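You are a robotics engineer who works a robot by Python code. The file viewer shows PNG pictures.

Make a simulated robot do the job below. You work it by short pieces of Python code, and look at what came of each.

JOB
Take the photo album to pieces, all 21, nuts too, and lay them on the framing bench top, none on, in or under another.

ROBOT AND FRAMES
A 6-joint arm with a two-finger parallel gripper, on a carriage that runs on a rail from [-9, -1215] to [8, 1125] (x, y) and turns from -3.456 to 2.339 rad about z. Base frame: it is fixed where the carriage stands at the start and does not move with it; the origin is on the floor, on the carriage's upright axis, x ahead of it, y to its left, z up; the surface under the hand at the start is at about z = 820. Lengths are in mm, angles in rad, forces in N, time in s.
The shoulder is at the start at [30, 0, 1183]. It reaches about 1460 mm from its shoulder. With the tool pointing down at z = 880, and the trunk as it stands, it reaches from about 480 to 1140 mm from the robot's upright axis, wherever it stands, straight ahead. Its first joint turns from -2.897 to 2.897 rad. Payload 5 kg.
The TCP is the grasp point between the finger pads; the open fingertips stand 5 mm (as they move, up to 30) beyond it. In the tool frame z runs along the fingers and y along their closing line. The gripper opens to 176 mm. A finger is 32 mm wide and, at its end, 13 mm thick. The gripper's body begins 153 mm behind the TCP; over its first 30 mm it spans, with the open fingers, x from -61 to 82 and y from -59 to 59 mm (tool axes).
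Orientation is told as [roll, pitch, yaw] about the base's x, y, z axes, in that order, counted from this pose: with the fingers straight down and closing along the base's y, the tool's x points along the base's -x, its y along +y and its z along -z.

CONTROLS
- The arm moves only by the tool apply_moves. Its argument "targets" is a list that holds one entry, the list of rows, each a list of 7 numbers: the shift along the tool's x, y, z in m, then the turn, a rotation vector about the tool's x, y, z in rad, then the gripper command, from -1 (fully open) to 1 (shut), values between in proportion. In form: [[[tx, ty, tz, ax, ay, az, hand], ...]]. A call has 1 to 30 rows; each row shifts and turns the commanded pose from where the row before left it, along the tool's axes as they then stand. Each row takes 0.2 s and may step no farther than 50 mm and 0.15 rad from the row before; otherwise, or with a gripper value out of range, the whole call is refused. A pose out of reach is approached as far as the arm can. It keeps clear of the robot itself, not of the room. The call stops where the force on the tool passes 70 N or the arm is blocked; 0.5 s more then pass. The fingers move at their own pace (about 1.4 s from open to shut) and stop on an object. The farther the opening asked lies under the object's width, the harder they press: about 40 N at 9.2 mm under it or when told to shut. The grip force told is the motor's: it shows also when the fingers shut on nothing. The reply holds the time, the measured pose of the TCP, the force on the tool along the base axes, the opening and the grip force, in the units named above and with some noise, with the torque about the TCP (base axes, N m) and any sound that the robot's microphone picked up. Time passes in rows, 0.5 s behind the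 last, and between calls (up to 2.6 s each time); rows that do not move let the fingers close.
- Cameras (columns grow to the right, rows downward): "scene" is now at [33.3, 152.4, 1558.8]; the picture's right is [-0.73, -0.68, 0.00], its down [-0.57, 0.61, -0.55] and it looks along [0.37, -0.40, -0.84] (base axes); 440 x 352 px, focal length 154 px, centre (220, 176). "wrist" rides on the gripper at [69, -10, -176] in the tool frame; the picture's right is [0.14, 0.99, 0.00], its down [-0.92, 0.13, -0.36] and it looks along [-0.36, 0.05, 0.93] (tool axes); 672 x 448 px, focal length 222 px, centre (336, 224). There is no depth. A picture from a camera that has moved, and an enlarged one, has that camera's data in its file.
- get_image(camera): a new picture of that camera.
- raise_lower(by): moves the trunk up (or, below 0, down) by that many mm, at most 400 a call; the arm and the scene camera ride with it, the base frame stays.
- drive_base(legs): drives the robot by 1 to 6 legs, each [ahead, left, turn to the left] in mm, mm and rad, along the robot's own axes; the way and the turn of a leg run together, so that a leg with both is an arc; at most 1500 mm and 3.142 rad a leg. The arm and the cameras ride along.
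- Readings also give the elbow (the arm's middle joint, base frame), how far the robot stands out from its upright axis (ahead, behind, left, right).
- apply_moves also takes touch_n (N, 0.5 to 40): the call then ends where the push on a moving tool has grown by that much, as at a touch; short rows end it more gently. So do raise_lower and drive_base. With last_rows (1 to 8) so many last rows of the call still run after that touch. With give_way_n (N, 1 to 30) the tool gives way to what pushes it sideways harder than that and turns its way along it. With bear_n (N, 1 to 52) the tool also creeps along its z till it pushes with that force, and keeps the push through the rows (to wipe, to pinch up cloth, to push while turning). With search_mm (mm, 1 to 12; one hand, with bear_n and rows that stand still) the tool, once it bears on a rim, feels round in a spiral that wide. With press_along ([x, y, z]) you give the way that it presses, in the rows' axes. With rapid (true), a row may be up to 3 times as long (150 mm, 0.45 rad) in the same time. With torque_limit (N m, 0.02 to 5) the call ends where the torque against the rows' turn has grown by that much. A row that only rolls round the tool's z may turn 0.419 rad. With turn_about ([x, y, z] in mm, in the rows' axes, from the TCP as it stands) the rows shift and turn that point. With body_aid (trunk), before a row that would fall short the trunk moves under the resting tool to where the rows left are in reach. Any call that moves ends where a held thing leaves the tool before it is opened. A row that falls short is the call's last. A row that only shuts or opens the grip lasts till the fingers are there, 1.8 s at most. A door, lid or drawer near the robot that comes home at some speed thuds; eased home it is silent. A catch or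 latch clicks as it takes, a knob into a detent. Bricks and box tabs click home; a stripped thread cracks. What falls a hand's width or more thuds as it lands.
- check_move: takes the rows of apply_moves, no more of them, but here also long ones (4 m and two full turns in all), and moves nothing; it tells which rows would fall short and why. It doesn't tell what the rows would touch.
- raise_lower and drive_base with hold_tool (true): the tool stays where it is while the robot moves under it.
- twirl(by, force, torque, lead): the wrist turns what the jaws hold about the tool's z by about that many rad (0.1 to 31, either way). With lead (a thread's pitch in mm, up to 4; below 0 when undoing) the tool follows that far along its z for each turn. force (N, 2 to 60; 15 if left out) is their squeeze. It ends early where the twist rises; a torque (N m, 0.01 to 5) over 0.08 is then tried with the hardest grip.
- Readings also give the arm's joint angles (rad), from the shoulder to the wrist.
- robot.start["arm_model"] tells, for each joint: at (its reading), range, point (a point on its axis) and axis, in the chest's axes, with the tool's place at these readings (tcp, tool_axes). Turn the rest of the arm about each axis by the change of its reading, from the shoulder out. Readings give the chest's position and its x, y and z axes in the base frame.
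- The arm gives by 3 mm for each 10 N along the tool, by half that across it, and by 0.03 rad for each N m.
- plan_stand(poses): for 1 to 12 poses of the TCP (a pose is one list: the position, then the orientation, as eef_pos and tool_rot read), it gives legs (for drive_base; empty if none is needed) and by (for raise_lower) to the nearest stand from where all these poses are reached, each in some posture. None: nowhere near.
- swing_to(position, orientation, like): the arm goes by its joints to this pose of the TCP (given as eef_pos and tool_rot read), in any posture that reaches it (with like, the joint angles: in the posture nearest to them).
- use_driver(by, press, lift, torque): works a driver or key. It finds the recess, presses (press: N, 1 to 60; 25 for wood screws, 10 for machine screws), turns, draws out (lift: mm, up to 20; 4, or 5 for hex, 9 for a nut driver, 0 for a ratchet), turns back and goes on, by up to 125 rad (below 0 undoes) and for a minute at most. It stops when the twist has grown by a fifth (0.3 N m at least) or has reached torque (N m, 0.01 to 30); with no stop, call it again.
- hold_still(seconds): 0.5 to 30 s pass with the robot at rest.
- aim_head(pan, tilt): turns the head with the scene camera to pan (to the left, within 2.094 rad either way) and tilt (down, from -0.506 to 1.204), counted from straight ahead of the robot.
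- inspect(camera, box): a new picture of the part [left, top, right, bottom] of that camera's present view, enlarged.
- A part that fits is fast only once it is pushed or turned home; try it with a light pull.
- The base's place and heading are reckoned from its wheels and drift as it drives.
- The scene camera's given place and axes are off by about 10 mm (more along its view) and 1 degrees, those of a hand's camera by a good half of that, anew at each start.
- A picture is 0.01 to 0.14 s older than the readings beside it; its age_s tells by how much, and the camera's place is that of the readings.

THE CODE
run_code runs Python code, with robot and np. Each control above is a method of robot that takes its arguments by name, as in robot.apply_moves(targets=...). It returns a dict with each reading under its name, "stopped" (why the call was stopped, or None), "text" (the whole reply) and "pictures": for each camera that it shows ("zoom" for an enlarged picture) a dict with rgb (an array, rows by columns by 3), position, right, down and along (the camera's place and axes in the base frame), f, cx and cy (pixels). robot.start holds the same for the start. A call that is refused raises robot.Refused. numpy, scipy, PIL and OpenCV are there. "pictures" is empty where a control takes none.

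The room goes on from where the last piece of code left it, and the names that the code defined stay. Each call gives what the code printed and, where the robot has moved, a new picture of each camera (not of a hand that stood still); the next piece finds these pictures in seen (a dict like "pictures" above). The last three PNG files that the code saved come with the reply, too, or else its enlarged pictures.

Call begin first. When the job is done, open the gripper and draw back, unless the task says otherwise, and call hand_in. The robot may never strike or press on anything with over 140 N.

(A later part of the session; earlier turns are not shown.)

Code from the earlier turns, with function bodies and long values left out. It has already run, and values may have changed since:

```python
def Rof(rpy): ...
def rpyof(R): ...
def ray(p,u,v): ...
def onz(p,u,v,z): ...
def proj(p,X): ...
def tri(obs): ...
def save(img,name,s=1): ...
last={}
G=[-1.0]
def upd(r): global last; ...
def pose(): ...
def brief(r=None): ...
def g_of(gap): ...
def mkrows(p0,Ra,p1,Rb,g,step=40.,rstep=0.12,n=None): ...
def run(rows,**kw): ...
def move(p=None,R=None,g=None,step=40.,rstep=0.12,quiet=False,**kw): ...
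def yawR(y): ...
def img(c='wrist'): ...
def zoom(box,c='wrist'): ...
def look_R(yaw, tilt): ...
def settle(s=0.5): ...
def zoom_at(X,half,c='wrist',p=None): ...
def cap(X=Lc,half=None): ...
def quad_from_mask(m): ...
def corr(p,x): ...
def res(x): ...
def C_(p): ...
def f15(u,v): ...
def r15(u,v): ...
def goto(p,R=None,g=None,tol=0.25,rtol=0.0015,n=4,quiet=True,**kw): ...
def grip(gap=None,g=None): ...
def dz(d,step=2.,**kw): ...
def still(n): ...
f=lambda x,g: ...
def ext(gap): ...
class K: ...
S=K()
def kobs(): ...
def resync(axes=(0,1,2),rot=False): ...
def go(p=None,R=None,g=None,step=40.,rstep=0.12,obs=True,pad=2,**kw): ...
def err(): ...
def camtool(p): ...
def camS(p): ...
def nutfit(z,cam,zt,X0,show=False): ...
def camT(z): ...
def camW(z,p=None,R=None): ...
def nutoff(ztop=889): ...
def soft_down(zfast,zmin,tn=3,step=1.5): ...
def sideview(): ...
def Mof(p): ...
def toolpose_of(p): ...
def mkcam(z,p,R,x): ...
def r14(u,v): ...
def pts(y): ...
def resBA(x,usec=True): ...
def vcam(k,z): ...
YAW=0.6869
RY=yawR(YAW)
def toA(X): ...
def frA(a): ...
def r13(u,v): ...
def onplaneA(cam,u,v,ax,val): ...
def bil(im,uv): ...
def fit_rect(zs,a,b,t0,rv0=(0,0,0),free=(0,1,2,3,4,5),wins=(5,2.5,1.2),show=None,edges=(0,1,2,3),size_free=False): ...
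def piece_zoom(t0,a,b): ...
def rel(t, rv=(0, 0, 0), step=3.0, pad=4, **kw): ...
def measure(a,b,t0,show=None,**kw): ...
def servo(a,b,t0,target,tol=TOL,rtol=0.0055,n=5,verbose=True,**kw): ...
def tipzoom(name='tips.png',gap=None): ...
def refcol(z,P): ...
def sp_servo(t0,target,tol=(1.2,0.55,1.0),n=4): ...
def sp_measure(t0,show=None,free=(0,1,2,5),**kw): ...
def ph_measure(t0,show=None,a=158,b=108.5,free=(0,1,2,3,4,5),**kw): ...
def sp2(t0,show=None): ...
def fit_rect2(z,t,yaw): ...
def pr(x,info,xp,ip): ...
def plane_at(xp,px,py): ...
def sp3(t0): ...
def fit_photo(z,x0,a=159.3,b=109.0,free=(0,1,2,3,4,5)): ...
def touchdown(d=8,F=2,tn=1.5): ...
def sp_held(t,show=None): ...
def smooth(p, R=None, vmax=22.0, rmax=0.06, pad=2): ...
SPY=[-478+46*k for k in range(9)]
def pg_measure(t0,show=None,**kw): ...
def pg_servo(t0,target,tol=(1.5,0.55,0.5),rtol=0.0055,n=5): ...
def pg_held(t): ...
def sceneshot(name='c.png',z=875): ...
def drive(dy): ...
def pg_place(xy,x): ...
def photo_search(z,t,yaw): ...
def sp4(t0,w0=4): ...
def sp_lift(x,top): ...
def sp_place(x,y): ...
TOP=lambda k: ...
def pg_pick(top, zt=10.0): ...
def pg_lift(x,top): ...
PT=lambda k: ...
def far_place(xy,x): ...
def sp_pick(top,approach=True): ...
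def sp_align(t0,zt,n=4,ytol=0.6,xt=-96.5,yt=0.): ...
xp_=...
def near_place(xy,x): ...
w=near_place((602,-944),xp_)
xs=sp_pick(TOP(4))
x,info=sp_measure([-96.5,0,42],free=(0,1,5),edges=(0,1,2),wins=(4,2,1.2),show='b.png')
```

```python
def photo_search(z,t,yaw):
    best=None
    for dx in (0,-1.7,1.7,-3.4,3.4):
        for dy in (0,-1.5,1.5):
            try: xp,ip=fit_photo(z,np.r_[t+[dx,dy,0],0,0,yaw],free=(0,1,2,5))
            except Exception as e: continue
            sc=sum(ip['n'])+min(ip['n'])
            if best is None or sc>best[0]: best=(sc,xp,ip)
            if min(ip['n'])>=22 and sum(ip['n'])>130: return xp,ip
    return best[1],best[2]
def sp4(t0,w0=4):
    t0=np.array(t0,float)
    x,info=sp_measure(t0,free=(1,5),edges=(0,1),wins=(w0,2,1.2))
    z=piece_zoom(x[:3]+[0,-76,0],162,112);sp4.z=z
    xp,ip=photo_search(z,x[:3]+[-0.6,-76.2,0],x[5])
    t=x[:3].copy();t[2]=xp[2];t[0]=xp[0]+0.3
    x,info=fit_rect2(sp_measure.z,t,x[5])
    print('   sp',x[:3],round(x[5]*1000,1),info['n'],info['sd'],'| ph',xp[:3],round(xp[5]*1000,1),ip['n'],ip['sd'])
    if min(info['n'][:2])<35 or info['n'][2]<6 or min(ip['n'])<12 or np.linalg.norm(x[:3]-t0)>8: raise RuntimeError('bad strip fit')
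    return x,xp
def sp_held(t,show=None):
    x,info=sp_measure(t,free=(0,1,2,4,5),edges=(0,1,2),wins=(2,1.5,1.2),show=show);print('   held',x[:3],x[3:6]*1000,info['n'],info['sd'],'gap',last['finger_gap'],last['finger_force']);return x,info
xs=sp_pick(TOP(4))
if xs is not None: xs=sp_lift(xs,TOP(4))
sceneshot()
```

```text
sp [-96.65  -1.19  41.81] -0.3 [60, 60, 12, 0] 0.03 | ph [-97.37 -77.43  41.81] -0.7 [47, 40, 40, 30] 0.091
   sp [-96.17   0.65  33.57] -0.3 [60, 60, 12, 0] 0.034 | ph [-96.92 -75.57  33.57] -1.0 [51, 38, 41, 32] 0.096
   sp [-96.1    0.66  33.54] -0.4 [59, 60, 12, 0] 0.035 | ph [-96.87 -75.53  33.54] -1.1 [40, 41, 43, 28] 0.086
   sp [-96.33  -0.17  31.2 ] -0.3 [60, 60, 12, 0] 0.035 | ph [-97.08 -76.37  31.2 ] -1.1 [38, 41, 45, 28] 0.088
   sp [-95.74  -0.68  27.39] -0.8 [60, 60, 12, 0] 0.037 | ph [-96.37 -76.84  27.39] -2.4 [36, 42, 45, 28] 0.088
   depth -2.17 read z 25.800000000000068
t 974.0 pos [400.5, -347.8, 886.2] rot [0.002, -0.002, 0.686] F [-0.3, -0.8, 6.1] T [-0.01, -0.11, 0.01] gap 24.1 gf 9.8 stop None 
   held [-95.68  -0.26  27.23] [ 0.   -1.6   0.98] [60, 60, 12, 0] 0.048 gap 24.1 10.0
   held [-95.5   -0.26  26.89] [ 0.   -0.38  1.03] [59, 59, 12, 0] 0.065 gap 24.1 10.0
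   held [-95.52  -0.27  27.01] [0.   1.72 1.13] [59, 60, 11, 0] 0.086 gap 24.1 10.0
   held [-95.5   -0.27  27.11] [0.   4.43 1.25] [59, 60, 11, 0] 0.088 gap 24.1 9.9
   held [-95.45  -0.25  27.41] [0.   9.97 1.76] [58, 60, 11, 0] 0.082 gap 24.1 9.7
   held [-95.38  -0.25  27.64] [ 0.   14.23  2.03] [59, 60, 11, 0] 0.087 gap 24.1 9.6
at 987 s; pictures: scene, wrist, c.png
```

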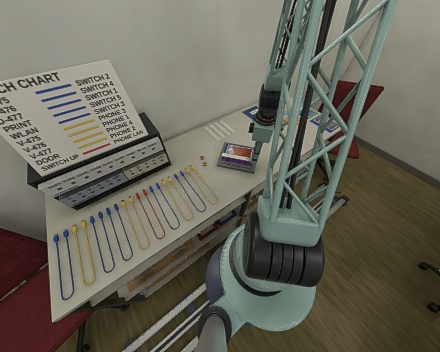

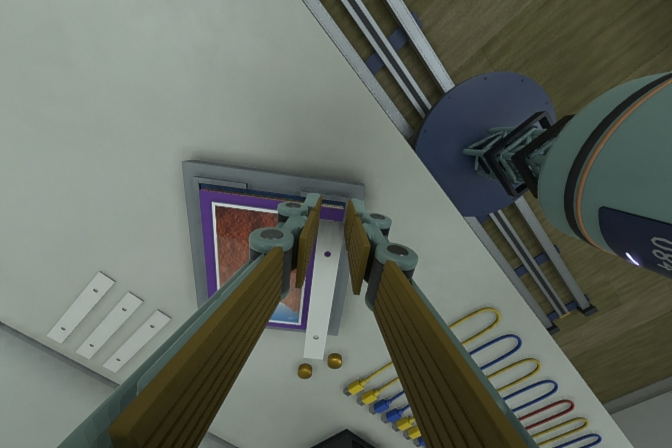

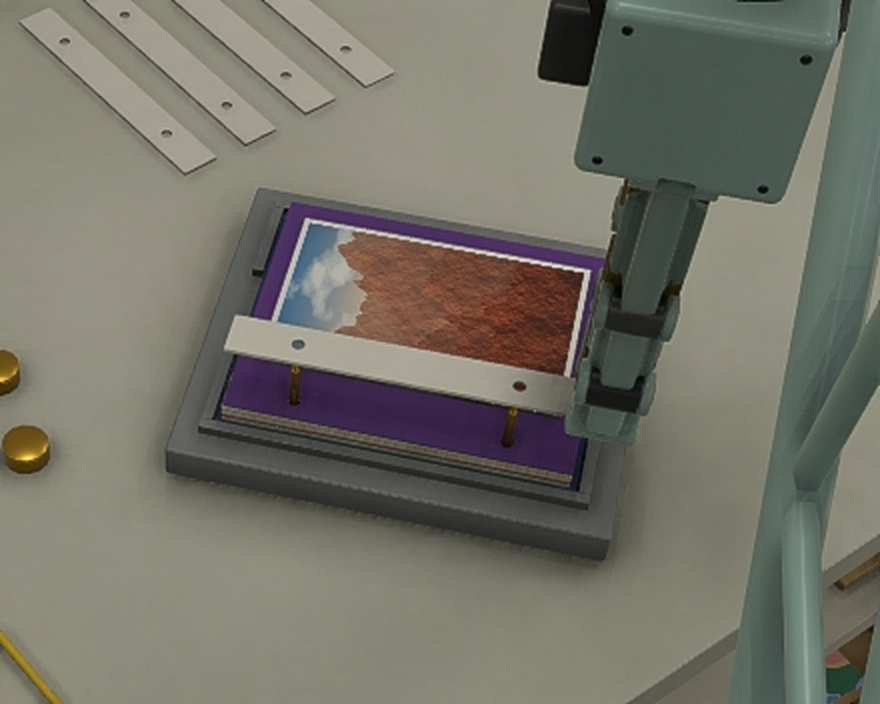

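```python
w=sp_place(xs,SPY[4]);save(w['rgb'],'a.png')
xp_=pg_pick(PT(4),zt=9.8)
if xp_ is not None: xp_=pg_lift(xp_,PT(4))
sceneshot()
```

```text
(array([-0.2 , -0.15, -0.35]), array([1.28, 0.06, 0.  ])) 24.1 10.4
t 996.1 pos [716.5, -294.6, 849.5] rot [0.001, -0.002, 0.0] F [0.1, 0.1, 0.9] T [0.0, 0.05, 0.01] gap 24.1 gf 10.4 stop stopped in row 12: the force on the tool changed by as much as was asked; the commanded pose now lies on the row's line, as far along as the tool got 
   pg [ 0.73 -0.08 26.3 ] [-1.48  3.17 -3.96] 179.44 [52, 60, 60, 60] 0.059
   pg [ 0.2   1.88 15.87] [-1.72  2.09 -4.35] 179.44 [53, 59, 60, 60] 0.071
   pg [ 0.64 -0.26 15.92] [-1.79  1.62 -4.41] 179.49 [52, 58, 60, 60] 0.065
   pg [ 0.59 -0.22 15.87] [-1.78  2.03 -4.42] 179.49 [52, 55, 60, 60] 0.064
   pg [ 0.19 -1.23  9.68] [-1.83  1.67 -4.52] 179.54 [51, 50, 60, 60] 0.073
   pg [-0.47  0.03  9.66] [-1.31  1.7  -4.39] 179.5 [51, 56, 60, 60] 0.063
   held [-0.59 -0.36  9.8 ] [-4.34  0.56 -3.71] [51, 39, 60, 60] gap 155.9 12.1 F [0.5, -0.2, 0.3]
   held [-0.64 -0.43  9.69] [-3.6   3.61 -2.9 ] [54, 60, 60, 60] gap 155.9 12.1 F [-0.2, 0.2, 0.2]
   held [-0.7  -0.26 10.19] [-4.7   1.76 -3.42] [58, 60, 60, 60] gap 155.9 12.2 F [0.8, -0.4, 0.2]
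at 1017 s; pictures: scene, wrist, a.png, c.png
```

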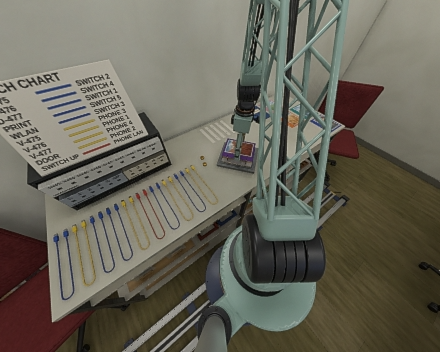

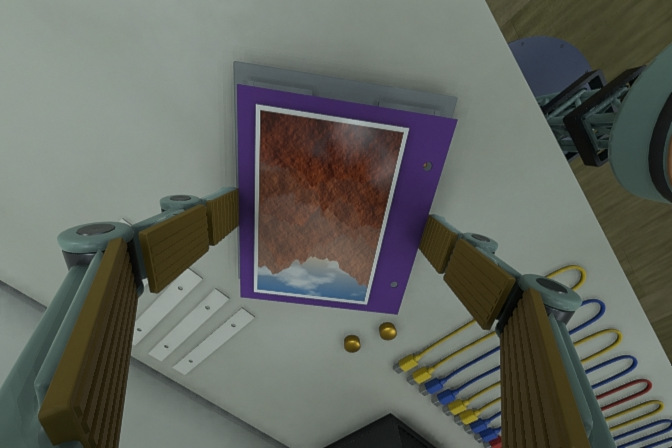

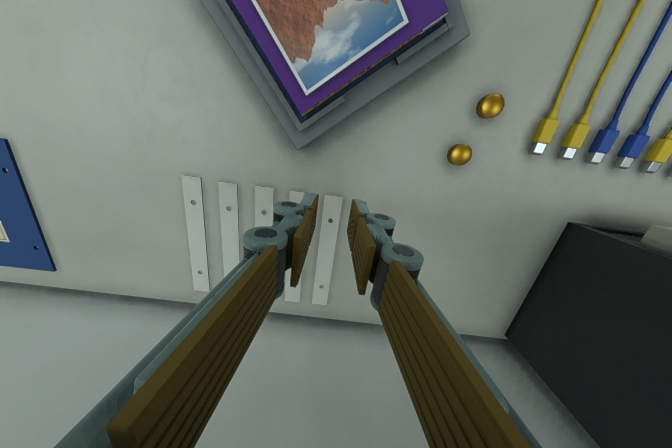

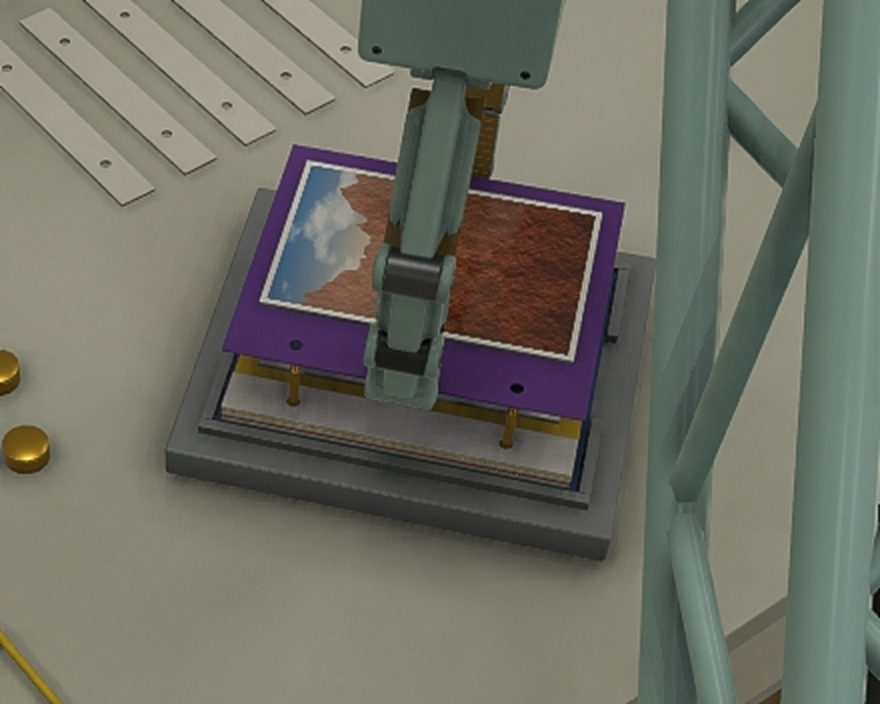

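```python
w=near_place((400,-944),xp_);save(w['rgb'],'a.png')
xs=sp_pick(TOP(5))
if xs is not None: xs=sp_lift(xs,TOP(5))
sceneshot()
```

```text
(array([ 0.  ,  0.45, -0.1 ]), array([-1.23, -1.07, -0.39]))
   held [-0.7  -0.3  10.19] [-4.28  1.03 -3.5 ] [60, 60, 60, 60] gap 155.9 11.5 F [-0.1, -0.8, -0.7]
t 1030.7 pos [401.4, -943.1, 833.6] rot [0.0, -0.004, -0.001] F [0.5, 0.1, 0.2] T [-0.02, 0.04, -0.02] gap 155.9 gf 11.5 stop stopped in row 15: the force on the tool changed by as much as was asked; the commanded pose now lies on the row's line, as far along as the tool got 
   held [-0.68 -0.13 12.51] [-1.07  5.4  -2.59] [60, 60, 60, 60] gap 162.4 0.0 F [-0.9, -0.5, -0.4]
   sp [-96.12  -0.05  43.35] -1.6 [60, 60, 12, 0] 0.045 | ph [-96.76 -76.23  43.35] 1.3 [51, 38, 40, 31] 0.06
   sp [-96.21  -0.06  33.69] -1.7 [60, 60, 12, 0] 0.048 | ph [-96.9  -76.25  33.69] 1.1 [50, 39, 41, 32] 0.068
   sp [-96.16  -0.05  33.74] -1.7 [60, 60, 12, 0] 0.052 | ph [-96.89 -76.25  33.74] 1.2 [39, 41, 44, 29] 0.061
   sp [-96.24  -0.08  31.67] -1.7 [60, 60, 12, 0] 0.048 | ph [-96.89 -76.25  31.67] 1.3 [39, 42, 43, 29] 0.064
   sp [-95.67  -0.8   27.9 ] -0.3 [60, 60, 12, 0] 0.053 | ph [-96.39 -76.95  27.9 ] 2.0 [37, 41, 44, 28] 0.053
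   depth -1.69 read z 26.0
t 1047.9 pos [402.1, -347.3, 883.4] rot [-0.002, -0.005, 0.686] F [0.5, -0.2, 3.9] T [-0.04, -0.1, 0.01] gap 23.8 gf 8.5 stop None 
   held [-95.38  -0.34  27.47] [ 0.    3.16 -0.57] [60, 60, 12, 0] 0.049 gap 23.8 8.2
   held [-95.28  -0.38  27.4 ] [ 0.    0.73 -0.5 ] [59, 60, 12, 0] 0.055 gap 23.8 8.5
   held [-95.26  -0.38  27.46] [ 0.    2.97 -0.49] [59, 60, 11, 0] 0.071 gap 23.8 8.3
   held [-95.17  -0.38  27.56] [ 0.    6.8  -0.32] [59, 60, 11, 0] 0.078 gap 23.8 8.5
   held [-95.15  -0.38  27.74] [ 0.   11.13 -0.06] [59, 60, 11, 0] 0.082 gap 23.8 8.0
   held [-95.11  -0.37  28.02] [ 0.   16.2   0.41] [59, 60, 11, 0] 0.083 gap 23.8 8.3
   held [-95.11  -0.36  28.16] [ 0.   19.57  0.65] [59, 60, 12, 0] 0.083 gap 23.8 8.4
at 1063 s; pictures: scene, wrist, a.png, c.png
```

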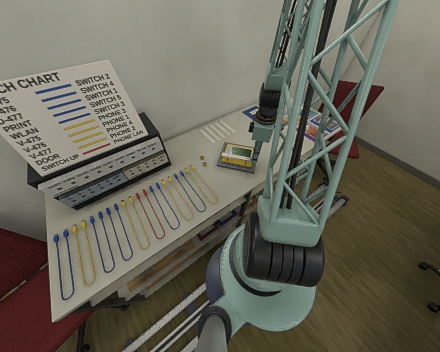

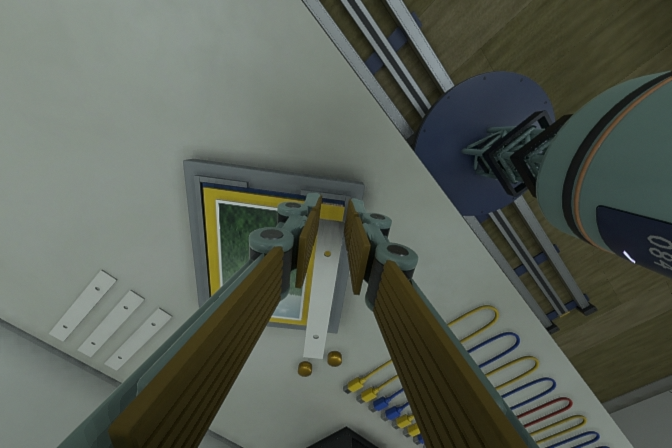

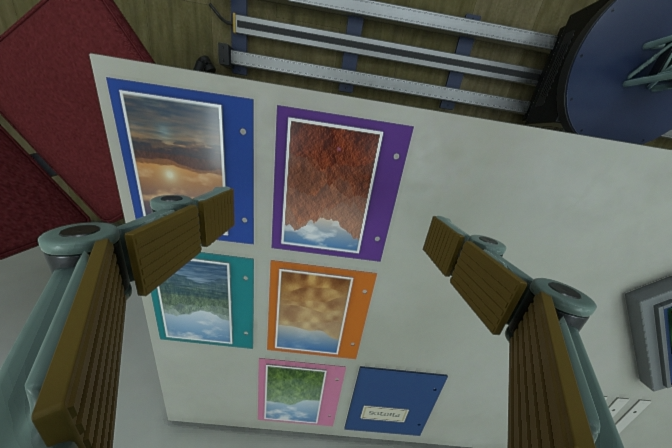

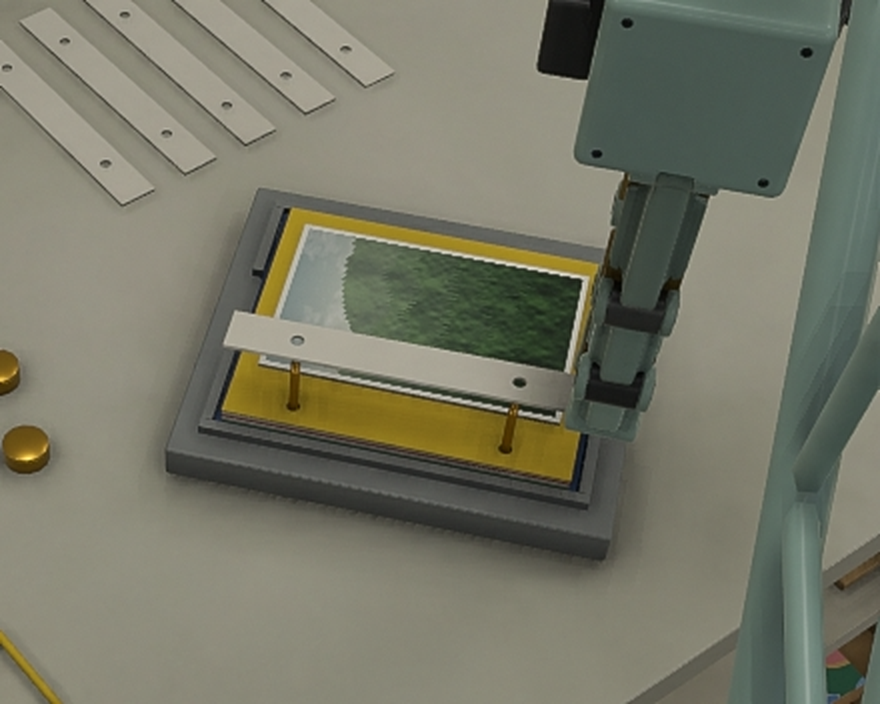

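```python
w=sp_place(xs,SPY[5]);save(w['rgb'],'a.png')
xp_=pg_pick(PT(5),zt=9.8)
if xp_ is not None: xp_=pg_lift(xp_,PT(5))
sceneshot()
```

```text
(array([ 0.  ,  0.44, -0.69]), array([ 2. ,  1.2, -0.8])) 23.8 8.3
t 1071.9 pos [715.3, -248.6, 848.2] rot [0.005, 0.003, -0.002] F [0.4, -0.2, 0.6] T [-0.01, 0.04, 0.0] gap 23.8 gf 8.9 stop stopped in row 11: the force on the tool changed by as much as was asked; the commanded pose now lies on the row's line, as far along as the tool got 
   pg [ 0.42  1.24 26.24] [ 0.14 -2.85 -8.67] 179.51 [53, 60, 60, 59] 0.048
   pg [-0.57  0.71 14.89] [-0.85 -2.66 -0.41] 179.45 [52, 60, 60, 60] 0.051
   pg [-0.84 -0.21 14.9 ] [-0.74 -3.04 -0.43] 179.44 [53, 60, 60, 60] 0.057
   pg [-0.83 -0.22 14.9 ] [-0.8  -3.23 -0.42] 179.41 [53, 60, 60, 60] 0.056
   pg [-1.16 -1.24  9.65] [-0.88 -3.27 -0.58] 179.41 [53, 60, 60, 60] 0.07
   pg [-0.89 -0.33  9.68] [-0.81 -3.42 -0.56] 179.39 [53, 60, 60, 60] 0.065
   held [-0.95 -0.32  9.99] [-0.74 -3.02 -0.58] [53, 51, 60, 60] gap 156.2 12.7 F [0.2, 0.5, 0.0]
   held [-0.83 -0.43  9.69] [-1.96 -2.9  -0.76] [54, 46, 60, 60] gap 156.2 12.2 F [0.4, -0.5, -0.7]
   held [-1.16 -0.28 10.71] [-0.79  0.59 -0.22] [60, 60, 60, 60] gap 156.2 12.4 F [0.4, 0.5, 0.2]
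at 1093 s; pictures: scene, wrist, a.png, c.png
```

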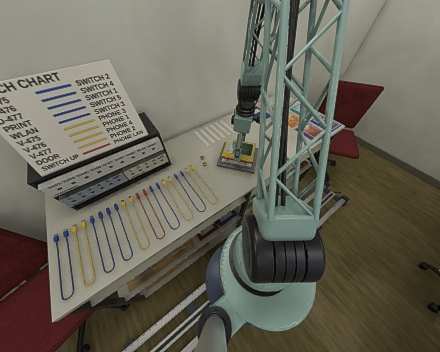

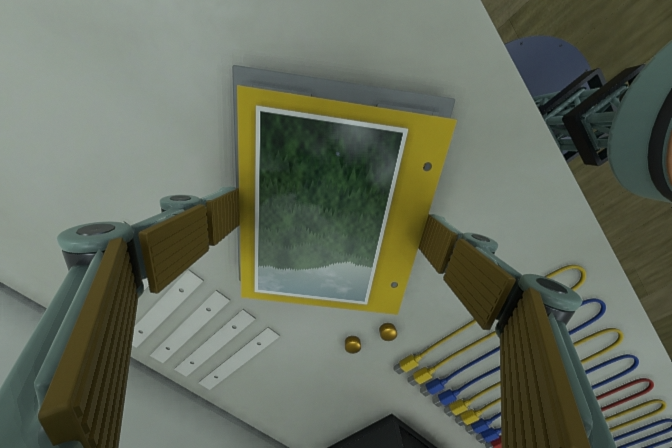

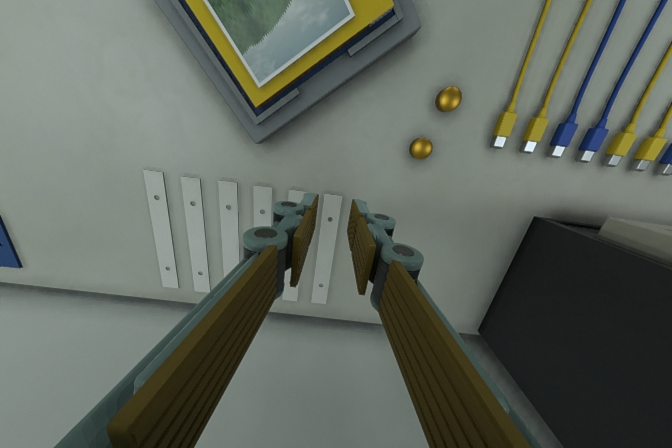

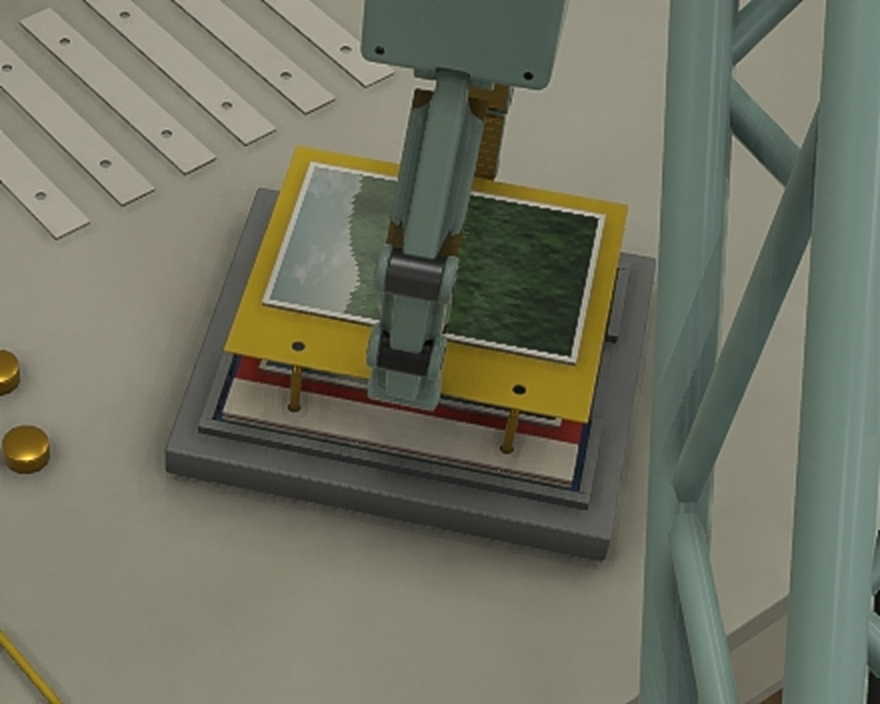

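```python
w=near_place((602,-764),xp_);save(w['rgb'],'a.png')
xs=sp_pick(TOP(6))
if xs is not None: xs=sp_lift(xs,TOP(6))
sceneshot()
```

```text
(array([-0.05,  0.1 ,  0.5 ]), array([-1.99, -0.76, -0.  ]))
   held [-1.86 -0.3  10.68] [ 0.23 -0.28 -0.46] [55, 55, 60, 55] gap 156.2 12.7 F [0.1, 0.1, -0.8]
t 1104.7 pos [600.9, -764.4, 833.1] rot [-0.002, -0.002, 0.0] F [-0.4, -0.5, -0.5] T [0.06, 0.04, 0.03] gap 156.2 gf 12.4 stop stopped in row 16: the force on the tool changed by as much as was asked; the commanded pose now lies on the row's line, as far along as the tool got 
   held [-1.11 -0.1  12.54] [ 0.24  2.07 -0.67] [60, 60, 60, 60] gap 162.4 0.1 F [0.6, -0.2, 0.0]
   sp [-96.98  -0.18  42.56] 4.1 [60, 60, 12, 0] 0.028 | ph [-97.74 -76.34  42.56] 3.5 [49, 38, 41, 32] 0.088
   sp [-95.7   -0.09  32.03] 4.0 [60, 60, 12, 0] 0.036 | ph [-96.5  -76.26  32.03] 3.5 [49, 38, 41, 32] 0.091
   sp [-95.66  -0.1   31.99] 4.1 [60, 60, 12, 0] 0.037 | ph [-96.42 -76.22  31.99] 3.2 [39, 41, 44, 29] 0.089
   sp [-95.33   0.37  27.53] 4.0 [60, 60, 12, 0] 0.038 | ph [-95.95 -75.72  27.53] 2.3 [40, 41, 44, 29] 0.1
   depth -2.08 read z 26.299999999999955
t 1120.5 pos [401.4, -347.8, 879.8] rot [-0.004, -0.003, 0.685] F [-0.5, -0.7, 6.0] T [0.03, -0.08, -0.01] gap 23.9 gf 8.0 stop None 
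   held [-94.83   0.36  26.97] [0.   0.37 8.52] [60, 60, 12, 0] 0.054 gap 23.9 9.0
   held [-95.01   0.37  27.09] [ 0.   -7.63  8.88] [60, 60, 12, 0] 0.053 gap 23.9 8.2
   held [-94.82   0.36  27.01] [ 0.   -2.11  8.73] [59, 59, 12, 0] 0.068 gap 23.9 8.1
   held [-94.83   0.35  27.16] [0.   0.43 8.76] [59, 59, 12, 0] 0.075 gap 23.9 7.9
   held [-94.86   0.35  27.36] [0.   2.18 8.8 ] [59, 60, 11, 0] 0.088 gap 23.9 8.3
   held [-94.78   0.36  27.66] [0.   7.69 9.08] [59, 60, 11, 0] 0.088 gap 23.9 8.7
   held [-94.69   0.38  27.98] [ 0.   13.99  9.49] [59, 60, 11, 0] 0.084 gap 23.9 8.2
   held [-94.72   0.39  28.17] [ 0.   16.99  9.77] [59, 60, 11, 0] 0.085 gap 23.9 8.4
at 1137 s; pictures: scene, wrist, a.png, c.png
```

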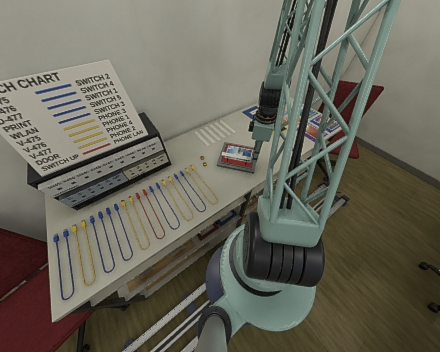

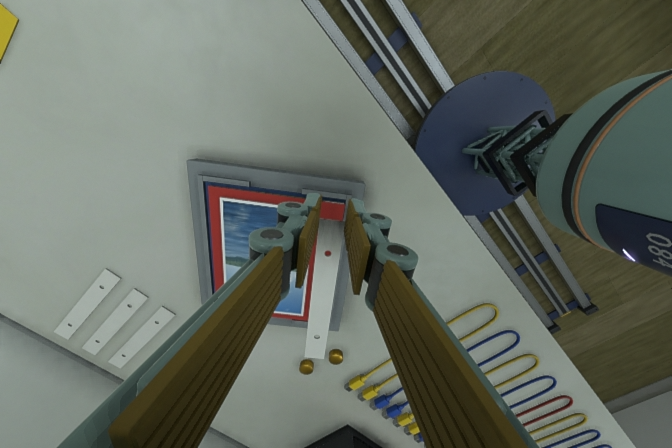

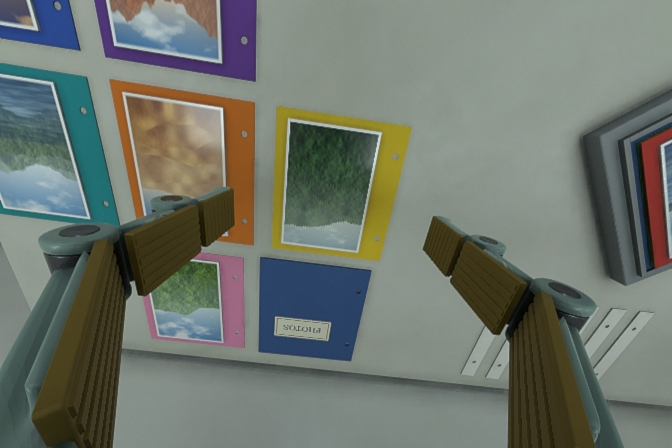

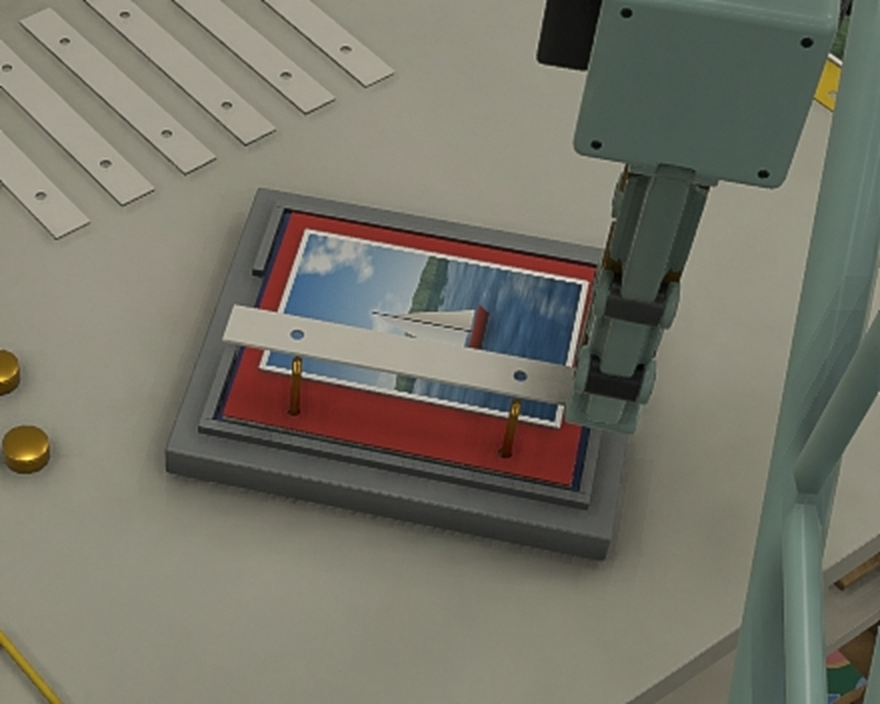

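```python
w=sp_place(xs,SPY[6]);save(w['rgb'],'a.png')
def sidelook():
    go([S.p[0],S.p[1],990],g=-1)
    go([470,-350,990],look_R(YAW,0.2))
    go([440,-385,950],look_R(YAW,0.6))
    go([440,-385,920],look_R(YAW,0.8),pad=4);settle();print(last['joint angles'])
    w=img()
    za=zoom_at(frA([-85,55,848]),56,p=w);zb=zoom_at(frA([-85,-40,848]),56,p=w)
    save(za['rgb'][::-1,::-1],'b.png',1.8);save(zb['rgb'][::-1,::-1],'c.png',1.8)
    ps=pose()
    return za,zb,ps
def sideback():
    go([440,-385,960],look_R(YAW,0.6));go([470,-350,990],look_R(YAW,0.2));go(frA([-30,30,960]),RY)
SL=sidelook();sideback()
```

```text
(array([-0.3 ,  0.05, -0.05]), array([ 0.4,  0.8, -0.4])) 23.9 8.4
t 1146.7 pos [714.9, -201.6, 849.1] rot [0.001, 0.002, -0.001] F [0.1, 0.3, 0.6] T [0.0, -0.01, -0.01] gap 23.9 gf 8.6 stop stopped in row 12: the force on the tool changed by as much as was asked; the commanded pose now lies on the row's line, as far along as the tool got 
[1.171, 0.773, 0.0, 2.26, 1.189, 0.831, -3.004]
at 1160 s; pictures: scene, wrist, a.png, b.png, c.png
```

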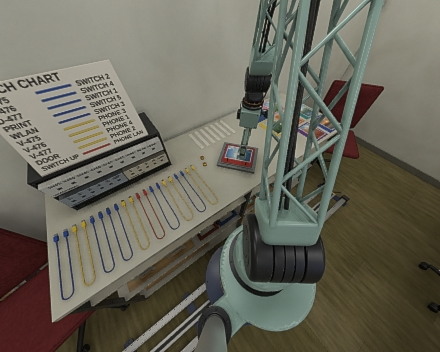

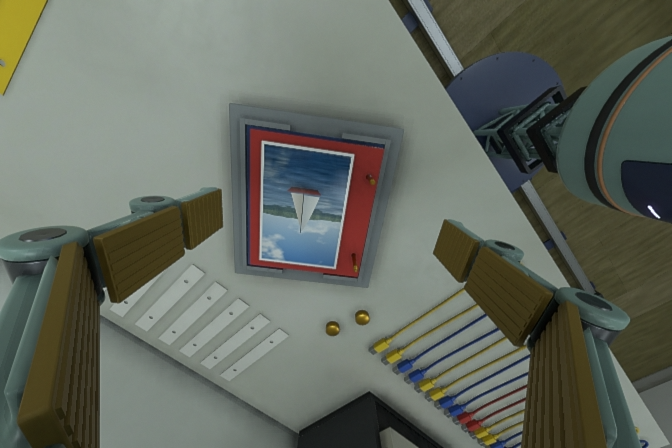

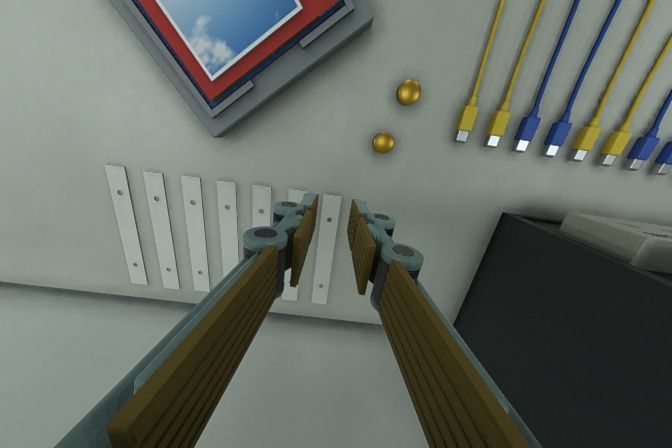

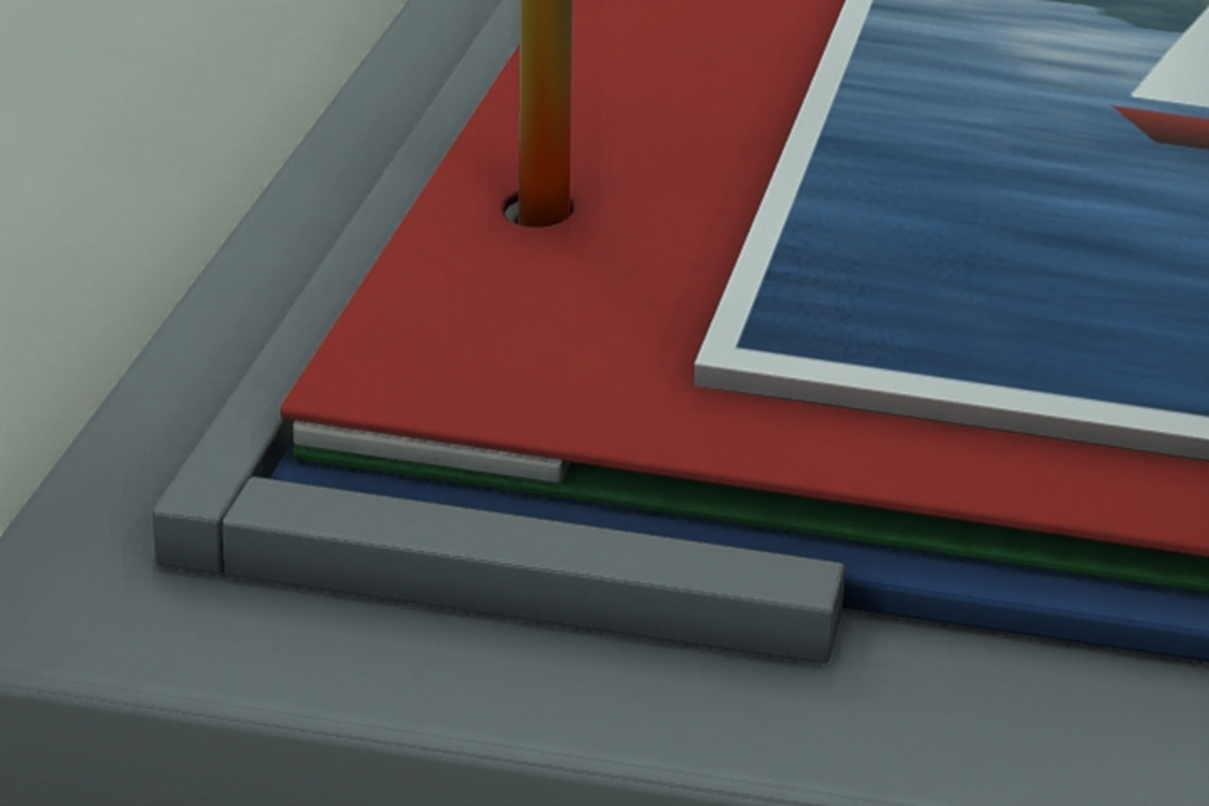

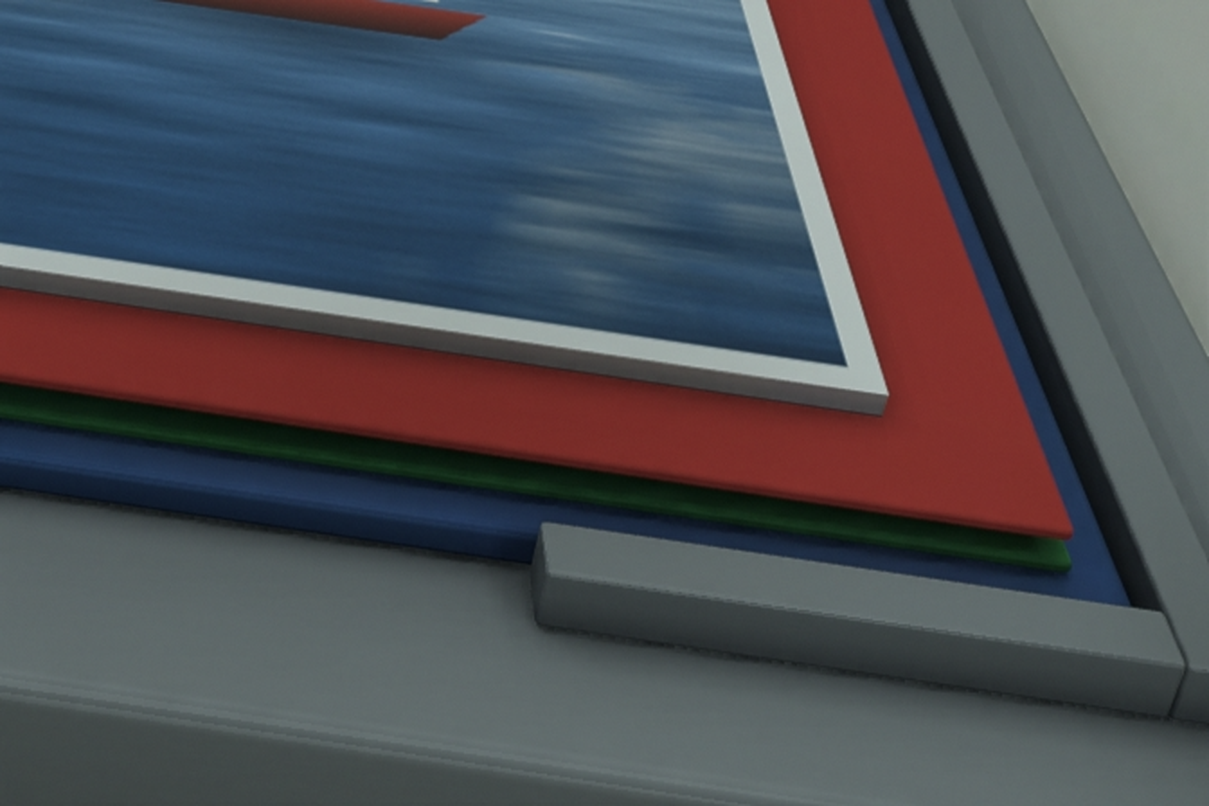

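```python
def pg_lift(x,top,step=3.0):
    d=899-(top+6)
    n=int(np.ceil(d/12))
    for k in range(n):
        r=rel([0,0,-d/n],step=step,pad=2)
        x=pg_held(x[:3])
        if abs(last['force'][2])>4: print('snag');return None
        if x[2]>11.2 or abs(x[3:5]).max()>0.03: print('slipping');return None
    resync();return x
xp_=pg_pick(PT(6),zt=10.0)
if xp_ is not None: xp_=pg_lift(xp_,PT(6))
sceneshot()
```

```text
pg [-0.86  1.21 26.72] [-5.77 -6.65 -3.18] 180.24 [53, 60, 60, 35] 0.049
   pg [-1.11  0.45 15.51] [ 1.4  -4.41 -3.25] 180.25 [53, 60, 60, 35] 0.063
   pg [-0.45 -0.82 15.53] [ 2.58 -4.43 -3.38] 180.29 [53, 60, 60, 35] 0.069
   pg [-0.43 -0.76 15.51] [ 2.76 -4.72 -3.37] 180.3 [53, 60, 60, 37] 0.078
   pg [-0.16  0.2   9.57] [ 1.69 -4.03 -3.48] 180.31 [53, 60, 60, 36] 0.097
   held [-0.43 -0.34 10.18] [ 4.11 -4.61 -3.27] [53, 58, 60, 36] gap 156.1 13.2 F [-0.5, -0.4, -0.1]
   held [ 0.46 -0.47  9.91] [ 3.46 -4.72 -4.22] [53, 48, 60, 60] gap 156.1 13.3 F [0.2, -0.3, -0.6]
   held [ 0.12 -0.21 10.46] [ 3.75 -1.62 -3.65] [54, 60, 54, 60] gap 156.1 12.9 F [0.1, -0.2, 1.0]
   held [ 0.12 -0.23 10.56] [ 4.08 -2.22 -3.33] [60, 60, 60, 60] gap 156.1 13.8 F [-0.1, -0.3, -0.1]
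   held [ 0.02 -0.25 10.68] [ 3.91 -1.5  -3.27] [60, 60, 60, 60] gap 156.1 12.8 F [-0.2, 0.2, -0.7]
   held [-0.02 -0.25 10.73] [ 3.87 -1.13 -3.28] [59, 60, 60, 60] gap 156.1 13.3 F [-0.4, 0.5, 0.0]
at 1177 s; pictures: scene, wrist, c.png
```

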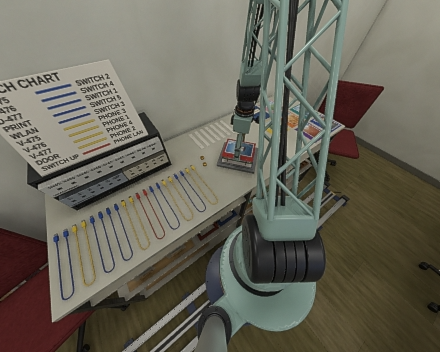

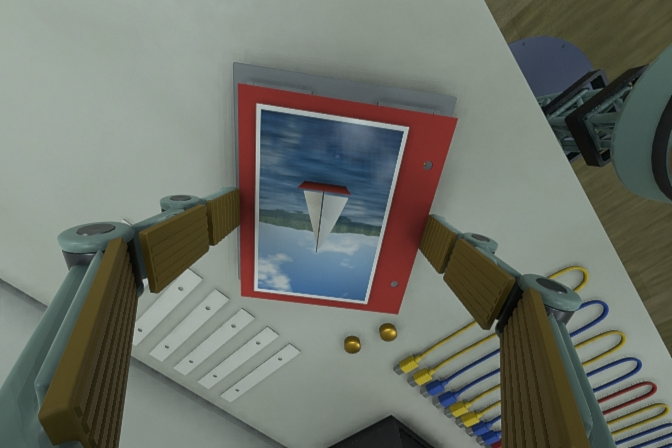

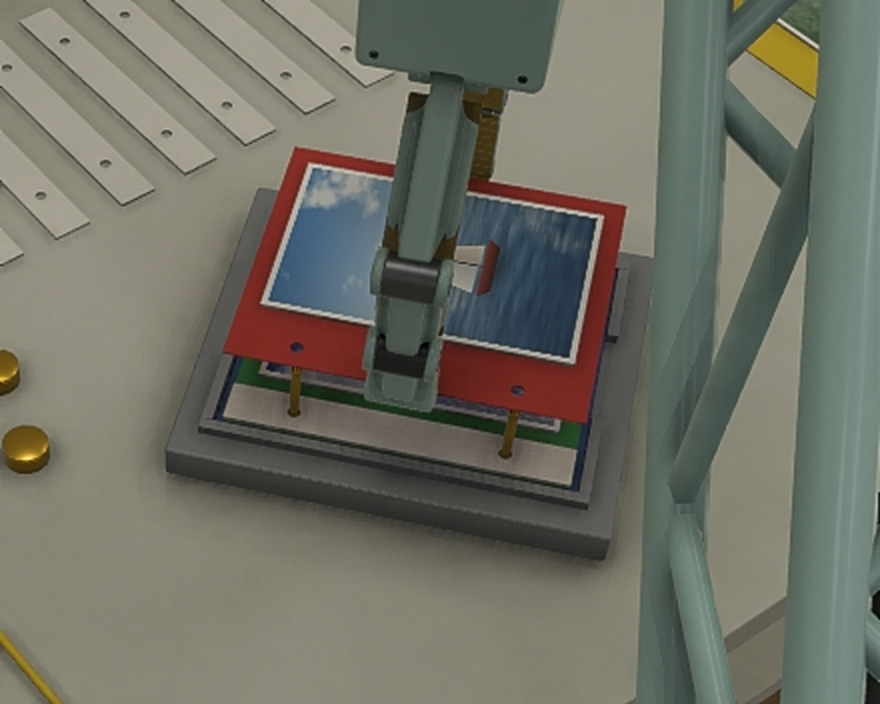

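```python
w=near_place((400,-764),xp_);save(w['rgb'],'a.png')
top=TOP(7)
go(frA([-96.5,69,945]),RY,g=g_of(33));go(frA([-96.5,69,top+42]),pad=4)
x,xp,ok=sp_align([-96.5,0,42],32.5,n=1,xt=-95.7)
grip(27.3)
x,xp,ok=sp_align(x[:3],31.5,xt=-95.7)
r=touchdown(10,F=6);brief()
x,xp=sp4(x[:3]*[1,1,0]+[0,0,27.7]);dep=x[2]-ext(r['finger_gap']);print('   depth',round(dep,2),'read z',r['eef_pos'][2]-top)
save(zoom([278,170,390,245])['rgb'],'b.png',1.5)
```

```text
(array([ 0.25, -0.4 , -0.4 ]), array([-1.93,  0.77,  2.32]))
   held [-0.04 -0.25 10.71] [ 4.77 -1.78 -3.19] [60, 60, 60, 60] gap 156.1 13.0 F [-0.3, 0.9, -1.4]
t 1189.6 pos [401.4, -762.8, 833.2] rot [0.0, 0.001, 0.005] F [0.1, 0.4, 0.9] T [-0.02, 0.0, 0.03] gap 156.1 gf 12.8 stop stopped in row 15: the force on the tool changed by as much as was asked; the commanded pose now lies on the row's line, as far along as the tool got 
   held [-0.05 -0.13 12.53] [-1.25  0.24 -3.11] [60, 60, 60, 60] gap 162.7 0.0 F [0.4, -1.0, -0.2]
   sp [-95.35   1.99  44.08] 2.6 [60, 60, 12, 0] 0.045 | ph [-96.66 -73.99  44.08] 2.0 [52, 37, 38, 32] 0.089
   sp [-94.92   0.04  31.69] 2.6 [60, 60, 11, 0] 0.048 | ph [-96.28 -75.95  31.69] 1.6 [49, 38, 41, 32] 0.1
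   sp [-94.89   0.02  31.68] 2.7 [60, 60, 12, 0] 0.05 | ph [-96.26 -75.93  31.68] 1.5 [39, 41, 44, 28] 0.094
   sp [-94.93   0.01  31.65] 2.7 [60, 60, 12, 0] 0.048 | ph [-96.24 -75.94  31.65] 1.5 [39, 41, 44, 28] 0.095
t 1205.4 pos [399.9, -347.0, 877.2] rot [-0.002, -0.003, 0.685] F [-1.1, 0.3, 9.4] T [0.0, -0.06, 0.0] gap 27.1 gf 0.0 stop None 
   sp [-96.33  -0.33  28.31] 2.6 [60, 60, 12, 0] 0.057 | ph [-97.54 -76.26  28.31] 1.0 [38, 42, 44, 29] 0.093
   depth -1.25 read z 27.5
at 1205 s; pictures: scene, wrist, a.png, b.png
```

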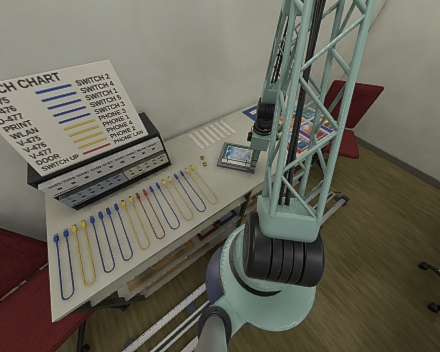

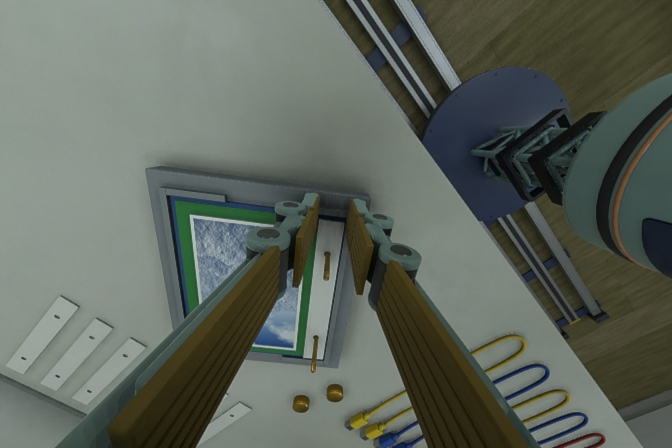

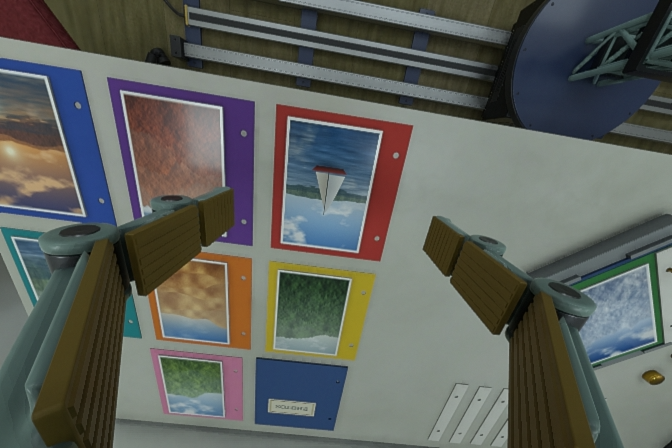

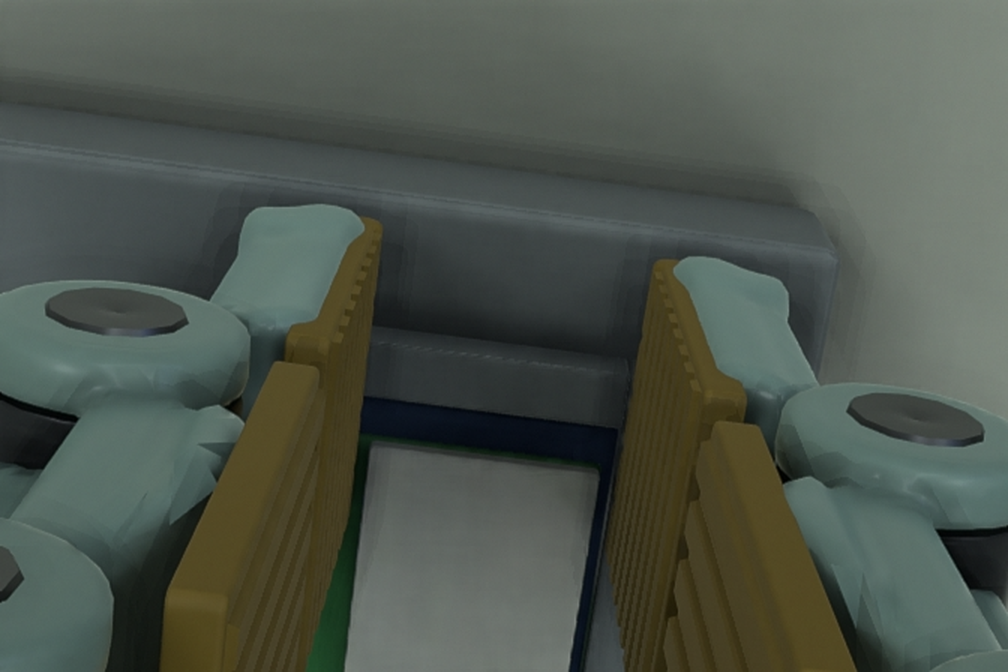

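```python
G[0]=g_of(21.5);r=run(still(5),bear_n=6);brief()
resync([2]);S.p[2]-=1.8
rel([0,0,-6],step=1.0);x,info=sp_held(x[:3])
if last['finger_force']>4:
    for k in range(2):
        rel([0,0,-7],step=1.2);x,info=sp_held(x[:3])
        if last['finger_force']<4: break
sceneshot()
```

```text
t 1206.8 pos [398.8, -346.8, 878.6] rot [-0.002, -0.003, 0.685] F [-0.8, 0.0, 6.2] T [0.04, -0.04, 0.04] gap 21.2 gf 0.1 stop None 
   held [-96.94   0.17  33.15] [ 0.   -5.71  3.08] [57, 56, 10, 0] 0.058 gap 21.2 0.0
at 1209 s; pictures: scene, wrist, c.png
```

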